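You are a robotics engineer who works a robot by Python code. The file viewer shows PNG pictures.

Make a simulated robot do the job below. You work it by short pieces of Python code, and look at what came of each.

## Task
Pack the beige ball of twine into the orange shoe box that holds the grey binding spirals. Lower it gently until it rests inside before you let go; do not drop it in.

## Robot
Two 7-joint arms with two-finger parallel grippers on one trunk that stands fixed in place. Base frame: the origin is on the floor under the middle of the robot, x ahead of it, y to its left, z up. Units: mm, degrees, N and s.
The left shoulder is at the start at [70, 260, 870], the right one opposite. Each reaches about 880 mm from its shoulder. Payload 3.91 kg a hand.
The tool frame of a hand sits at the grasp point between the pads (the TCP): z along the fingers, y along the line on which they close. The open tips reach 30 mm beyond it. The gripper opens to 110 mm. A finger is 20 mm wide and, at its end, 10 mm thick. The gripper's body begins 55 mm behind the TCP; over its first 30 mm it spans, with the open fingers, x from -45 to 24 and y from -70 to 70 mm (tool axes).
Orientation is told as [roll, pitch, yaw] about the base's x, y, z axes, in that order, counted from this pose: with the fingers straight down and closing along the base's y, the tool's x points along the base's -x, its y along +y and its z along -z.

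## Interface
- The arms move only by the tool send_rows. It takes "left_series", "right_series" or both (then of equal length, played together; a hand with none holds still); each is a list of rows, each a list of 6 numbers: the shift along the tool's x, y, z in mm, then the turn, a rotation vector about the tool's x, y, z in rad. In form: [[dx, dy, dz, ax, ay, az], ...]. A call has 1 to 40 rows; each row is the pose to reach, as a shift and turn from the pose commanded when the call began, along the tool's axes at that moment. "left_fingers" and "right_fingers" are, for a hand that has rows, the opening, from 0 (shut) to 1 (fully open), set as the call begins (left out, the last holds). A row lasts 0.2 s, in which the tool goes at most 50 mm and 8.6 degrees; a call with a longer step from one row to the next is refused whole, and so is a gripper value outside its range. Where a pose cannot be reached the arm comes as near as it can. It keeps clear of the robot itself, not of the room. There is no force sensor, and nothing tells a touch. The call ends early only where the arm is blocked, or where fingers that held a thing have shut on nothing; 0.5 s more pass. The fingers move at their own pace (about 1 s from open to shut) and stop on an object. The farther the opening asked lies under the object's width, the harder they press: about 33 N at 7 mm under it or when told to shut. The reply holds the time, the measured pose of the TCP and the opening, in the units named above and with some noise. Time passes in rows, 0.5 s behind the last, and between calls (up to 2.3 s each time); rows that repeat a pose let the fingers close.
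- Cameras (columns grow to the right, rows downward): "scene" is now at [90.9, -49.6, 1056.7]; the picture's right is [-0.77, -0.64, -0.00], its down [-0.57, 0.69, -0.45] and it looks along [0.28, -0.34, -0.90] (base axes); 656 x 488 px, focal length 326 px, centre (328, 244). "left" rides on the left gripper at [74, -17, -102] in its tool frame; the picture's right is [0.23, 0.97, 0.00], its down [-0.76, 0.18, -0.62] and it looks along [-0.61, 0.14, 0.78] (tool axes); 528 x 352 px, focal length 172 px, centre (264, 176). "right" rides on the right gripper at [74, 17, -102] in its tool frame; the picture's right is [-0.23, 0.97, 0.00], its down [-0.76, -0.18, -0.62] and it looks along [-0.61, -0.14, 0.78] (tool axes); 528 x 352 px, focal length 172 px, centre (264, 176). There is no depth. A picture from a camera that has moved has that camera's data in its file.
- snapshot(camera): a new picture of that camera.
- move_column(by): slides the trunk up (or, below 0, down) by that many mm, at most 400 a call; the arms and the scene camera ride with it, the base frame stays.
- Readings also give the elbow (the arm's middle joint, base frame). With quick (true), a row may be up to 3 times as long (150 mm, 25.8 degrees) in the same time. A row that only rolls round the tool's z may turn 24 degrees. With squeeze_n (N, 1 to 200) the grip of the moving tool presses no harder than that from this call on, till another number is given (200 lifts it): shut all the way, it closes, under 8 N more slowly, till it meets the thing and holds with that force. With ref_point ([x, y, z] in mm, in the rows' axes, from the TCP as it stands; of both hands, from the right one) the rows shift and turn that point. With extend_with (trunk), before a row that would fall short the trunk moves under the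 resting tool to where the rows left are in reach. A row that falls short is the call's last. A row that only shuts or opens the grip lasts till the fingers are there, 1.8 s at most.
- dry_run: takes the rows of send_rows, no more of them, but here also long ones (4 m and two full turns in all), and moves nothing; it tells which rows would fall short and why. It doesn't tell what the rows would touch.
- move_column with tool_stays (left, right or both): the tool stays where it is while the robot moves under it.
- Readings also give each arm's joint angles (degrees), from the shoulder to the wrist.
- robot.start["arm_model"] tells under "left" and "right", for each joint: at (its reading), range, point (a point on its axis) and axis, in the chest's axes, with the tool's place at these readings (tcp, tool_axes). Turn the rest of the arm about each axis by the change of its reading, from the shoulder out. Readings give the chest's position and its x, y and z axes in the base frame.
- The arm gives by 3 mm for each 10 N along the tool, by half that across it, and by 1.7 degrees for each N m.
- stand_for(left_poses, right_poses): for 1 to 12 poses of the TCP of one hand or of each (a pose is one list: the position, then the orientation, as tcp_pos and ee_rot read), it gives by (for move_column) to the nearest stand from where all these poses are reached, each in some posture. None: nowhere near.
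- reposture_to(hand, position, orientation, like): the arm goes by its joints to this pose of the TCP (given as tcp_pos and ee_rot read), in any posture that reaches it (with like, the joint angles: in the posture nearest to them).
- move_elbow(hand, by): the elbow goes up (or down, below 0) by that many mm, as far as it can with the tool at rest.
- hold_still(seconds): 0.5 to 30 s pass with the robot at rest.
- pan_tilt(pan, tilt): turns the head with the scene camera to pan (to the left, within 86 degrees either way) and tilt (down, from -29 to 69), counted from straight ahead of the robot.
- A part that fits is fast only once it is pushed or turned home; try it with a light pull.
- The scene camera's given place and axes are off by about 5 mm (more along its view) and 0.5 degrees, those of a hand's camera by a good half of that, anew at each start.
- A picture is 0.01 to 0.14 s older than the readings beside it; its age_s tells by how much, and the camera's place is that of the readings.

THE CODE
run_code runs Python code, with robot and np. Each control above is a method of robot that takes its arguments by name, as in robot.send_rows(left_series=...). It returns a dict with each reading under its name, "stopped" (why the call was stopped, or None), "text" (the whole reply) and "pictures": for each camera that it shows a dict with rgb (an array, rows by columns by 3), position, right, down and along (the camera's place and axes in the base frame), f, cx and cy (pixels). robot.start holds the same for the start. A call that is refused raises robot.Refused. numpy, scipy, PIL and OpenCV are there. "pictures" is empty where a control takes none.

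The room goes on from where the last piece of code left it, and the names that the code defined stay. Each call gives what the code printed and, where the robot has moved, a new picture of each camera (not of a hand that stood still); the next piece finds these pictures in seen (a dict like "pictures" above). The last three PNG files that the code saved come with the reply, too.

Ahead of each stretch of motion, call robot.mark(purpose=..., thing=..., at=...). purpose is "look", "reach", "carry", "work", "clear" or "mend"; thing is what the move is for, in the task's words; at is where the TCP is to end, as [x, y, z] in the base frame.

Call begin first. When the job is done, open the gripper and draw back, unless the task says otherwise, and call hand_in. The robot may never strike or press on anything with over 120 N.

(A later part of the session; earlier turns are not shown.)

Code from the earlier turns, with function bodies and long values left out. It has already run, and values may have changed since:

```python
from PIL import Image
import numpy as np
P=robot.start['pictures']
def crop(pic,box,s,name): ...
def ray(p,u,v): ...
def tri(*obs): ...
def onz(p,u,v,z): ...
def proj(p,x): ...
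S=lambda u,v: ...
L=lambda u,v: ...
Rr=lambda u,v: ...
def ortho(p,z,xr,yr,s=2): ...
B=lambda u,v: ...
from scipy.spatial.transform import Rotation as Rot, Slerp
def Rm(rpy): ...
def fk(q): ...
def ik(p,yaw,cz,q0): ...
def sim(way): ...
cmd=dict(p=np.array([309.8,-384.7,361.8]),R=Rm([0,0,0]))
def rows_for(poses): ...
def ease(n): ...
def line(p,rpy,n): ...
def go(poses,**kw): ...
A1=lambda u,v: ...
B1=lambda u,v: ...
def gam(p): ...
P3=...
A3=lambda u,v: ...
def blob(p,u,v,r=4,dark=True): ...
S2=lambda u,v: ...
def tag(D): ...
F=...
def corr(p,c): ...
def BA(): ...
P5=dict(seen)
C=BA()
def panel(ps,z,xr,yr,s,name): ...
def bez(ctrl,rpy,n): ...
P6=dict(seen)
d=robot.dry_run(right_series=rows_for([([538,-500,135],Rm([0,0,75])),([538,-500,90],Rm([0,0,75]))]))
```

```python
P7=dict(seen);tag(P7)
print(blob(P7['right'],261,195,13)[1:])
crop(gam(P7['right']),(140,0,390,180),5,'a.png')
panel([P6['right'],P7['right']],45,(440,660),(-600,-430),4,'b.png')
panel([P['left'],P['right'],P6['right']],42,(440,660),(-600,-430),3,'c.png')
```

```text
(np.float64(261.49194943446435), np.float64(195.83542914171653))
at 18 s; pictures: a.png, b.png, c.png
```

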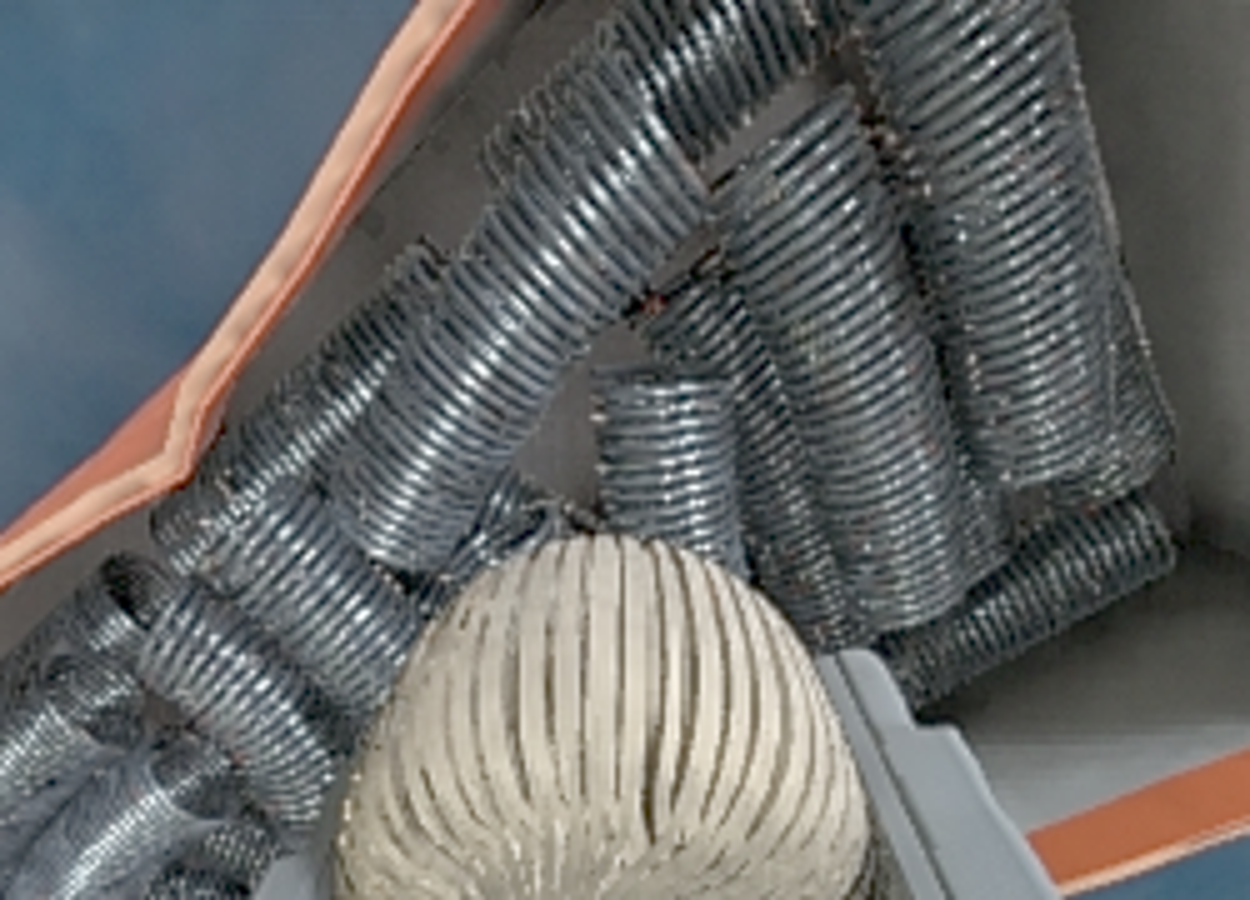

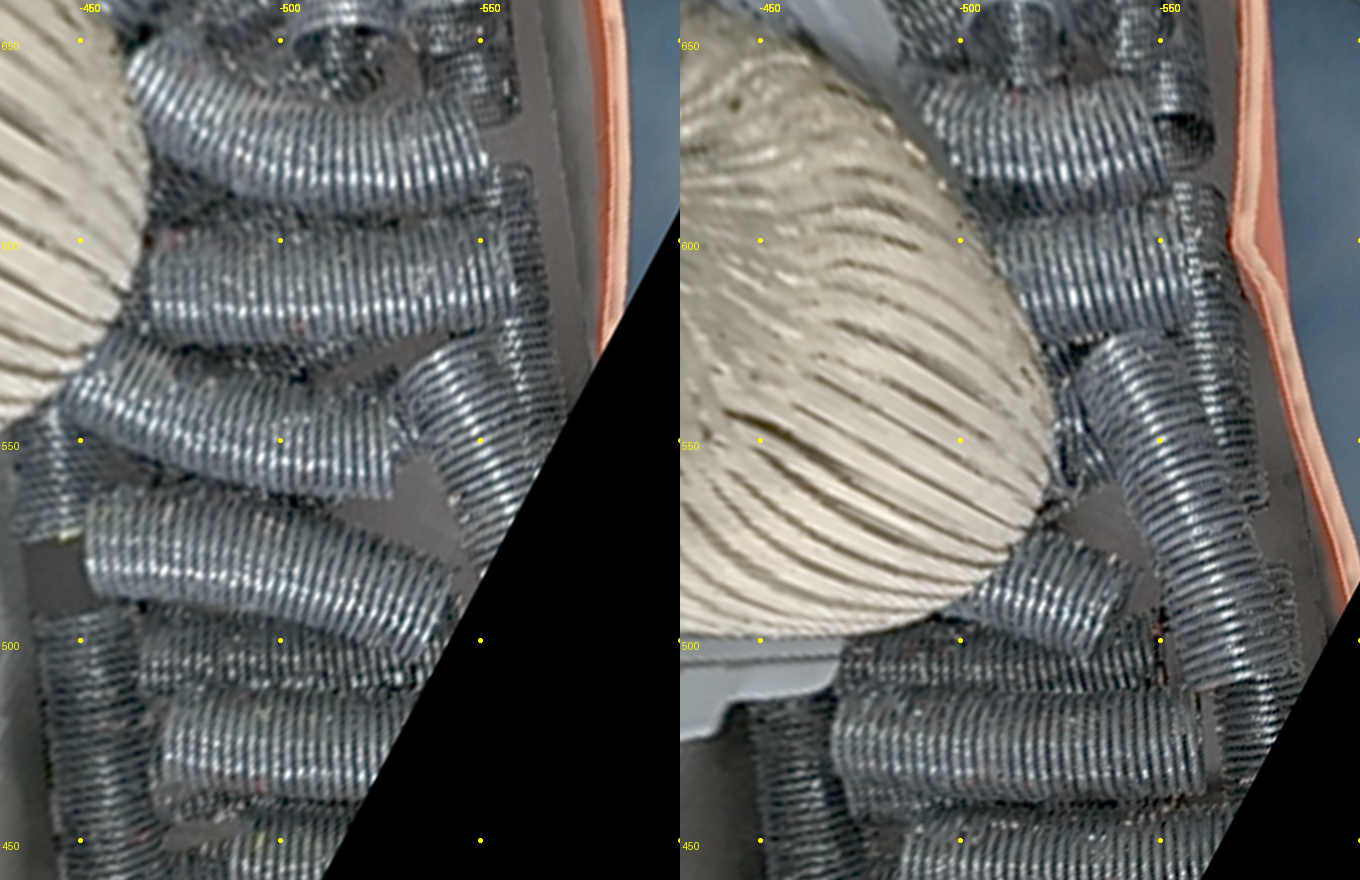

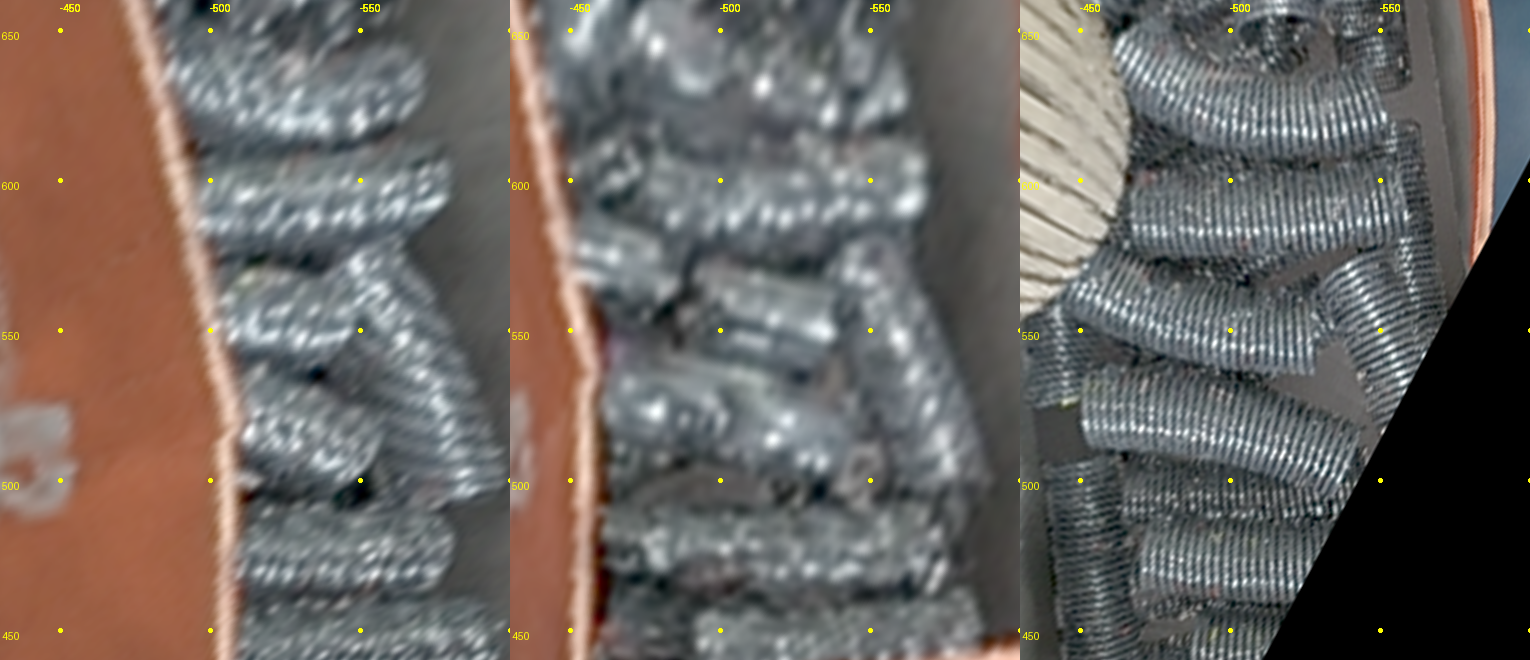

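```python
r=go(line([538,-500,103],[0,0,75],8))
p=robot.snapshot(camera='right')['pictures']['right'];print(blob(p,261,195,13)[1:])
```

```text
time_s: 20.2
left_tcp_pos: [385.7, -30.7, 220.3]
left_ee_rot: [0.0, 0.0, 0.0]
left_grip_width: 110.0
left_joint angles: [17.0, -6.6, -52.9, 97.8, 23.1, -115.2, 31.5]
left_elbow: [199.2, 193.1, 314.4]
right_tcp_pos: [537.0, -499.7, 103.4]
right_ee_rot: [0.1, 0.0, 74.8]
right_grip_width: 71.8
right_joint angles: [65.1, 37.1, -116.6, 43.3, -45.9, 13.3, 31.6]
right_elbow: [351.1, -467.0, 520.8]
right joints allow a turn about the tool's z of: [360.0, -220.0]
trunk travel left (down, up): [-176.0, 764.0]
chest position: [-0.2, -0.1, 666.4]
chest axes: [[1.0, 0.0, -0.0003], [0.0, 1.0, 0.0004], [0.0003, -0.0004, 1.0]]
head pan, tilt: [-50.4, 63.5]
(np.float64(261.52134513111446), np.float64(195.82718792524275))
at 20 s; pictures: scene, right
```

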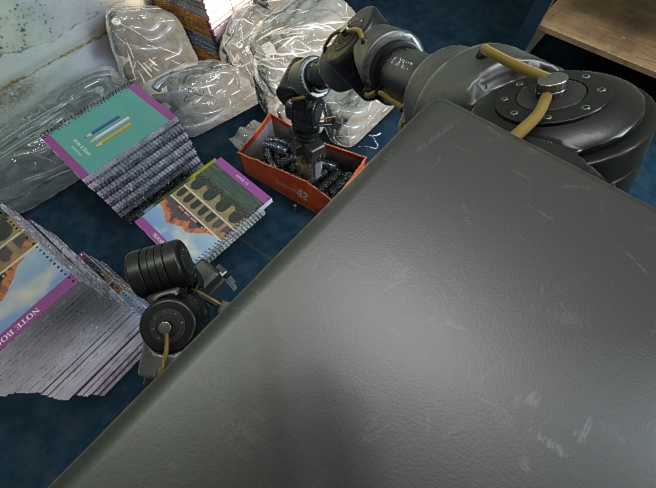

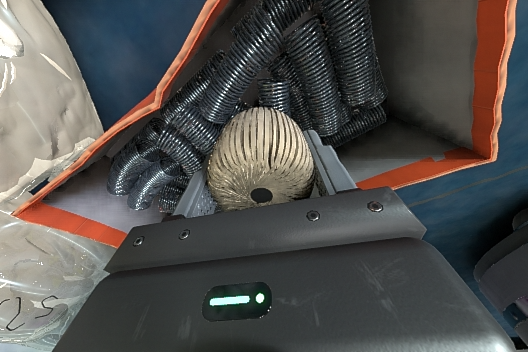

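```python
P8=dict(seen);tag(P8)
r=go(line([538,-500,98],[0,0,75],3))
p=robot.snapshot(camera='right')['pictures']['right'];p['cam']='right';print(blob(p,261,195,13)[1:])
panel([P7['right'],P8['right'],p],45,(440,660),(-600,-430),3,'b.png')
```

```text
time_s: 21.3
left_tcp_pos: [385.6, -30.5, 220.5]
left_ee_rot: [-0.1, -0.1, 0.0]
left_grip_width: 110.0
left_joint angles: [17.0, -6.6, -52.9, 97.8, 23.1, -115.1, 31.5]
left_elbow: [199.2, 193.1, 314.4]
right_tcp_pos: [537.5, -502.0, 102.0]
right_ee_rot: [-0.1, 0.0, 74.8]
right_grip_width: 71.7
right_joint angles: [64.6, 36.4, -116.7, 41.7, -45.6, 14.1, 31.3]
right_elbow: [353.2, -462.2, 514.9]
right joints allow a turn about the tool's z of: [360.0, -220.0]
trunk travel left (down, up): [-176.0, 764.0]
chest position: [-2.0, -0.3, 666.2]
chest axes: [[1.0, 0.0, 0.0009], [0.0, 1.0, -0.0008], [-0.0009, 0.0008, 1.0]]
head pan, tilt: [-50.4, 63.5]
(np.float64(262.47147636971977), np.float64(195.94567724203864))
at 21 s; pictures: scene, b.png
```

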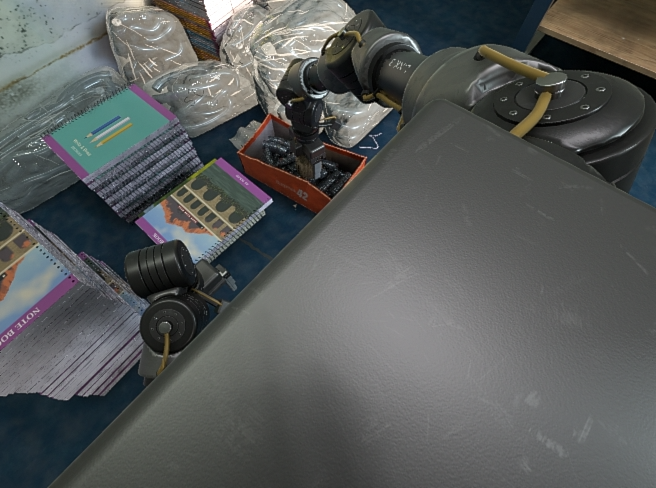

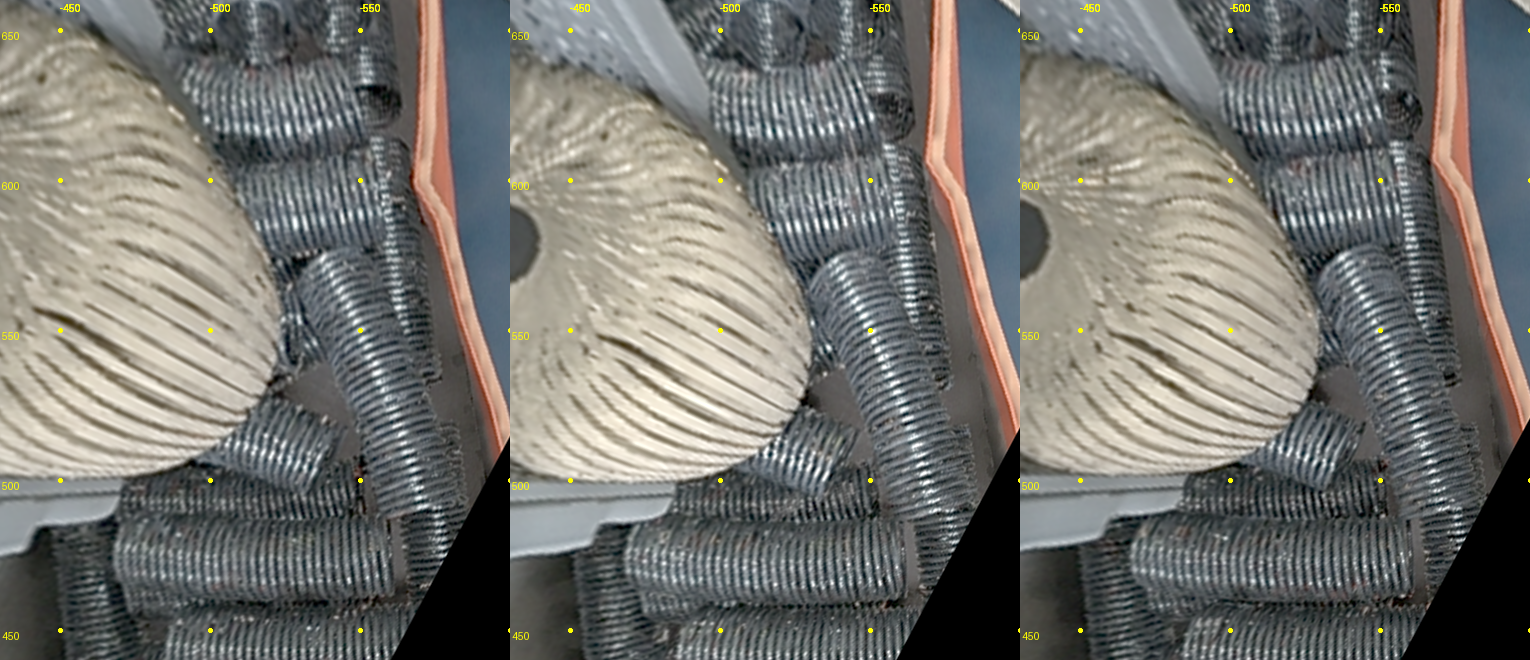

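```python
robot.mark(purpose="clear",thing="beige ball of twine",at=[520,-495,290])
r=go([(np.array([538,-500.5,z]),cmd['R']) for z in (99.5,101,101.5)],right_fingers=1.0)
```

```text
time_s: 22.1
left_tcp_pos: [385.7, -30.7, 220.5]
left_ee_rot: [0.0, 0.0, 0.0]
left_grip_width: 110.0
left_joint angles: [17.0, -6.6, -52.9, 97.9, 23.1, -115.2, 31.5]
left_elbow: [199.2, 193.1, 314.4]
right_tcp_pos: [537.9, -501.2, 100.2]
right_ee_rot: [-0.1, 0.0, 74.8]
right_grip_width: 109.8
right_joint angles: [64.7, 36.8, -116.4, 42.6, -45.5, 13.4, 31.5]
right_elbow: [354.4, -464.0, 517.8]
right joints allow a turn about the tool's z of: [360.0, -220.0]
trunk travel left (down, up): [-176.0, 764.0]
chest position: [-0.4, -0.0, 666.4]
chest axes: [[1.0, 0.0001, -0.0001], [-0.0001, 1.0, 0.0003], [0.0001, -0.0003, 1.0]]
head pan, tilt: [-50.4, 63.5]
at 22 s; pictures: scene, right
```

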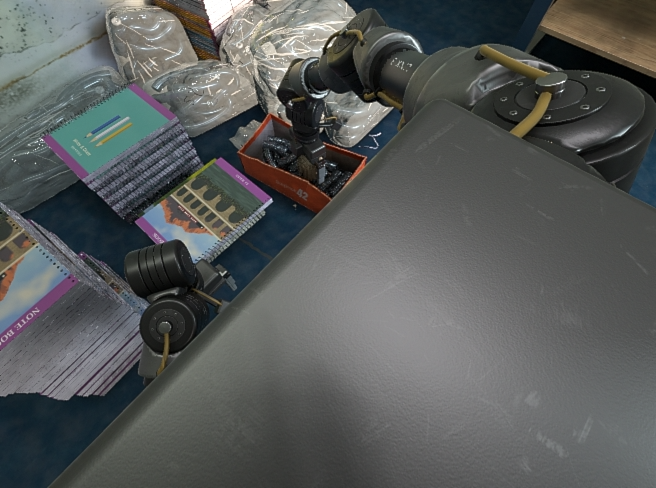

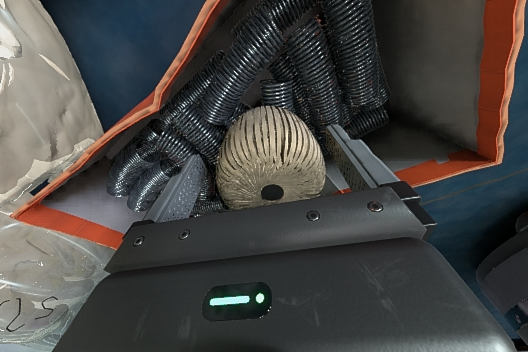

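```python
P9=dict(seen);tag(P9)
robot.mark(purpose="clear",thing="beige ball of twine",at=[536,-500,290])
r=go(line([536,-500,290],[0,0,75],9))
```

```text
time_s: 24.4
left_tcp_pos: [385.8, -30.7, 220.3]
left_ee_rot: [0.0, 0.0, 0.0]
left_grip_width: 110.0
left_joint angles: [17.0, -6.6, -52.9, 97.7, 23.1, -115.0, 31.4]
left_elbow: [197.2, 188.9, 318.1]
right_tcp_pos: [535.1, -500.1, 292.2]
right_ee_rot: [-0.1, -0.1, 74.8]
right_grip_width: 109.8
right_joint angles: [90.0, 52.5, -115.6, 75.9, -65.0, 6.0, 39.9]
right_elbow: [320.9, -539.9, 653.3]
right joints allow a turn about the tool's z of: [140.0, -220.0]
trunk travel left (down, up): [-176.0, 764.0]
chest position: [-0.4, 0.3, 666.0]
chest axes: [[1.0, 0.0, -0.0002], [0.0, 1.0, 0.0003], [0.0002, -0.0003, 1.0]]
head pan, tilt: [-50.4, 63.5]
at 24 s; pictures: scene, right
```

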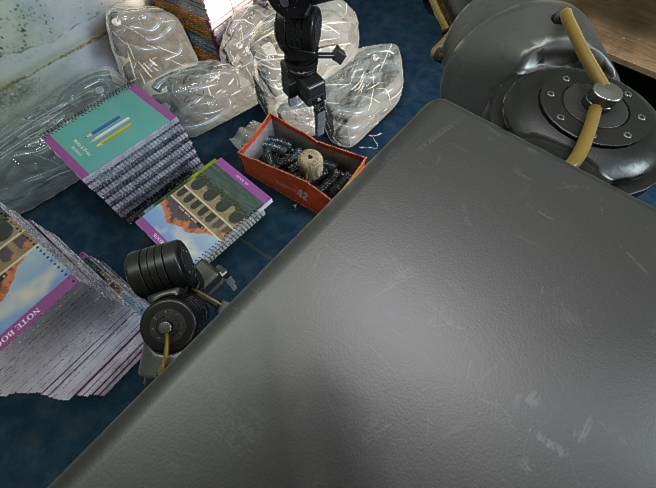

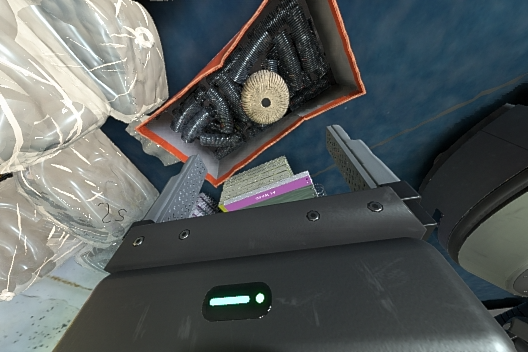

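```python
PA=dict(seen);tag(PA)
a=blob(P9['right'],272,192,13);b=blob(PA['right'],266,103,7);c=blob(PA['scene'],311,156,4)
print(tri(*[(corr(p,C),u,v) for p,u,v in (a,b,c)]))
im=np.hstack([P3['scene']['rgb'][90:280,120:390],PA['scene']['rgb'][90:280,120:390]])
Image.fromarray(im).resize((1620,570),Image.BICUBIC).save('a.png')
```

```text
(array([ 530.8, -499.9,  130.4]), [1.1, 1.3, 0.7])
at 24 s; pictures: a.png
```

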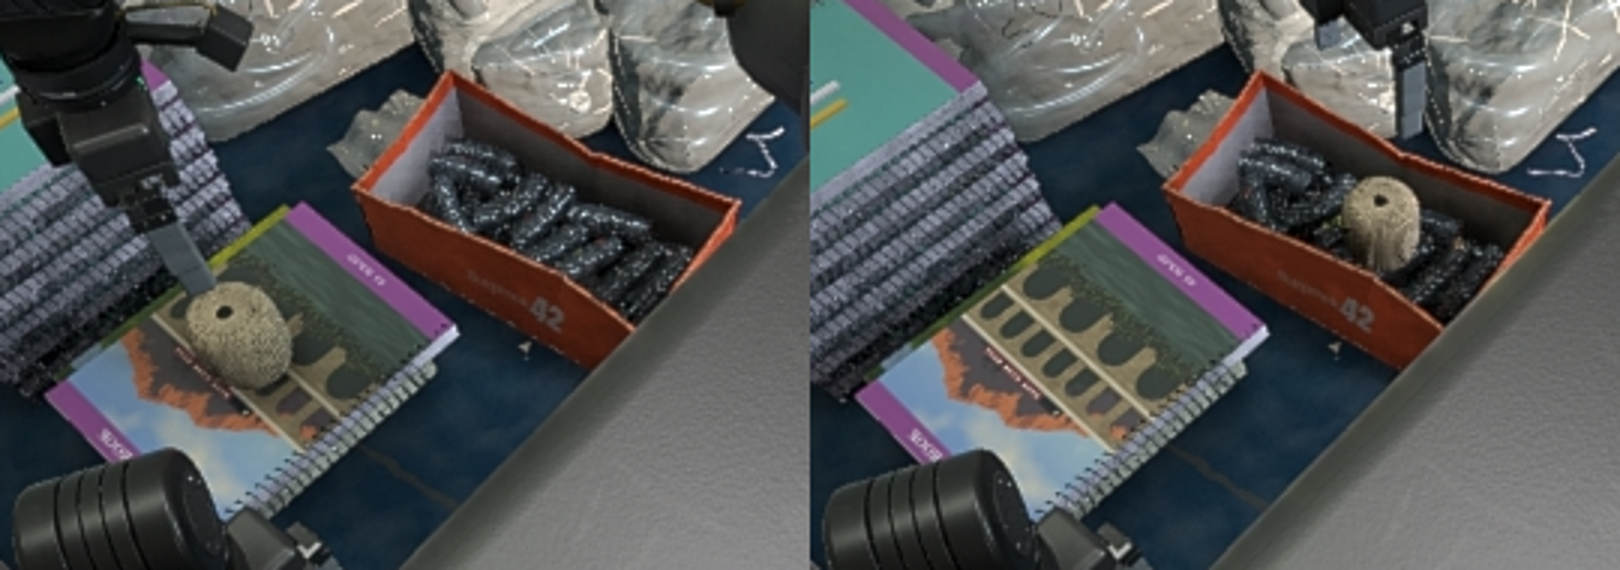

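Request:
hand_in()

```text
Handed in.
```

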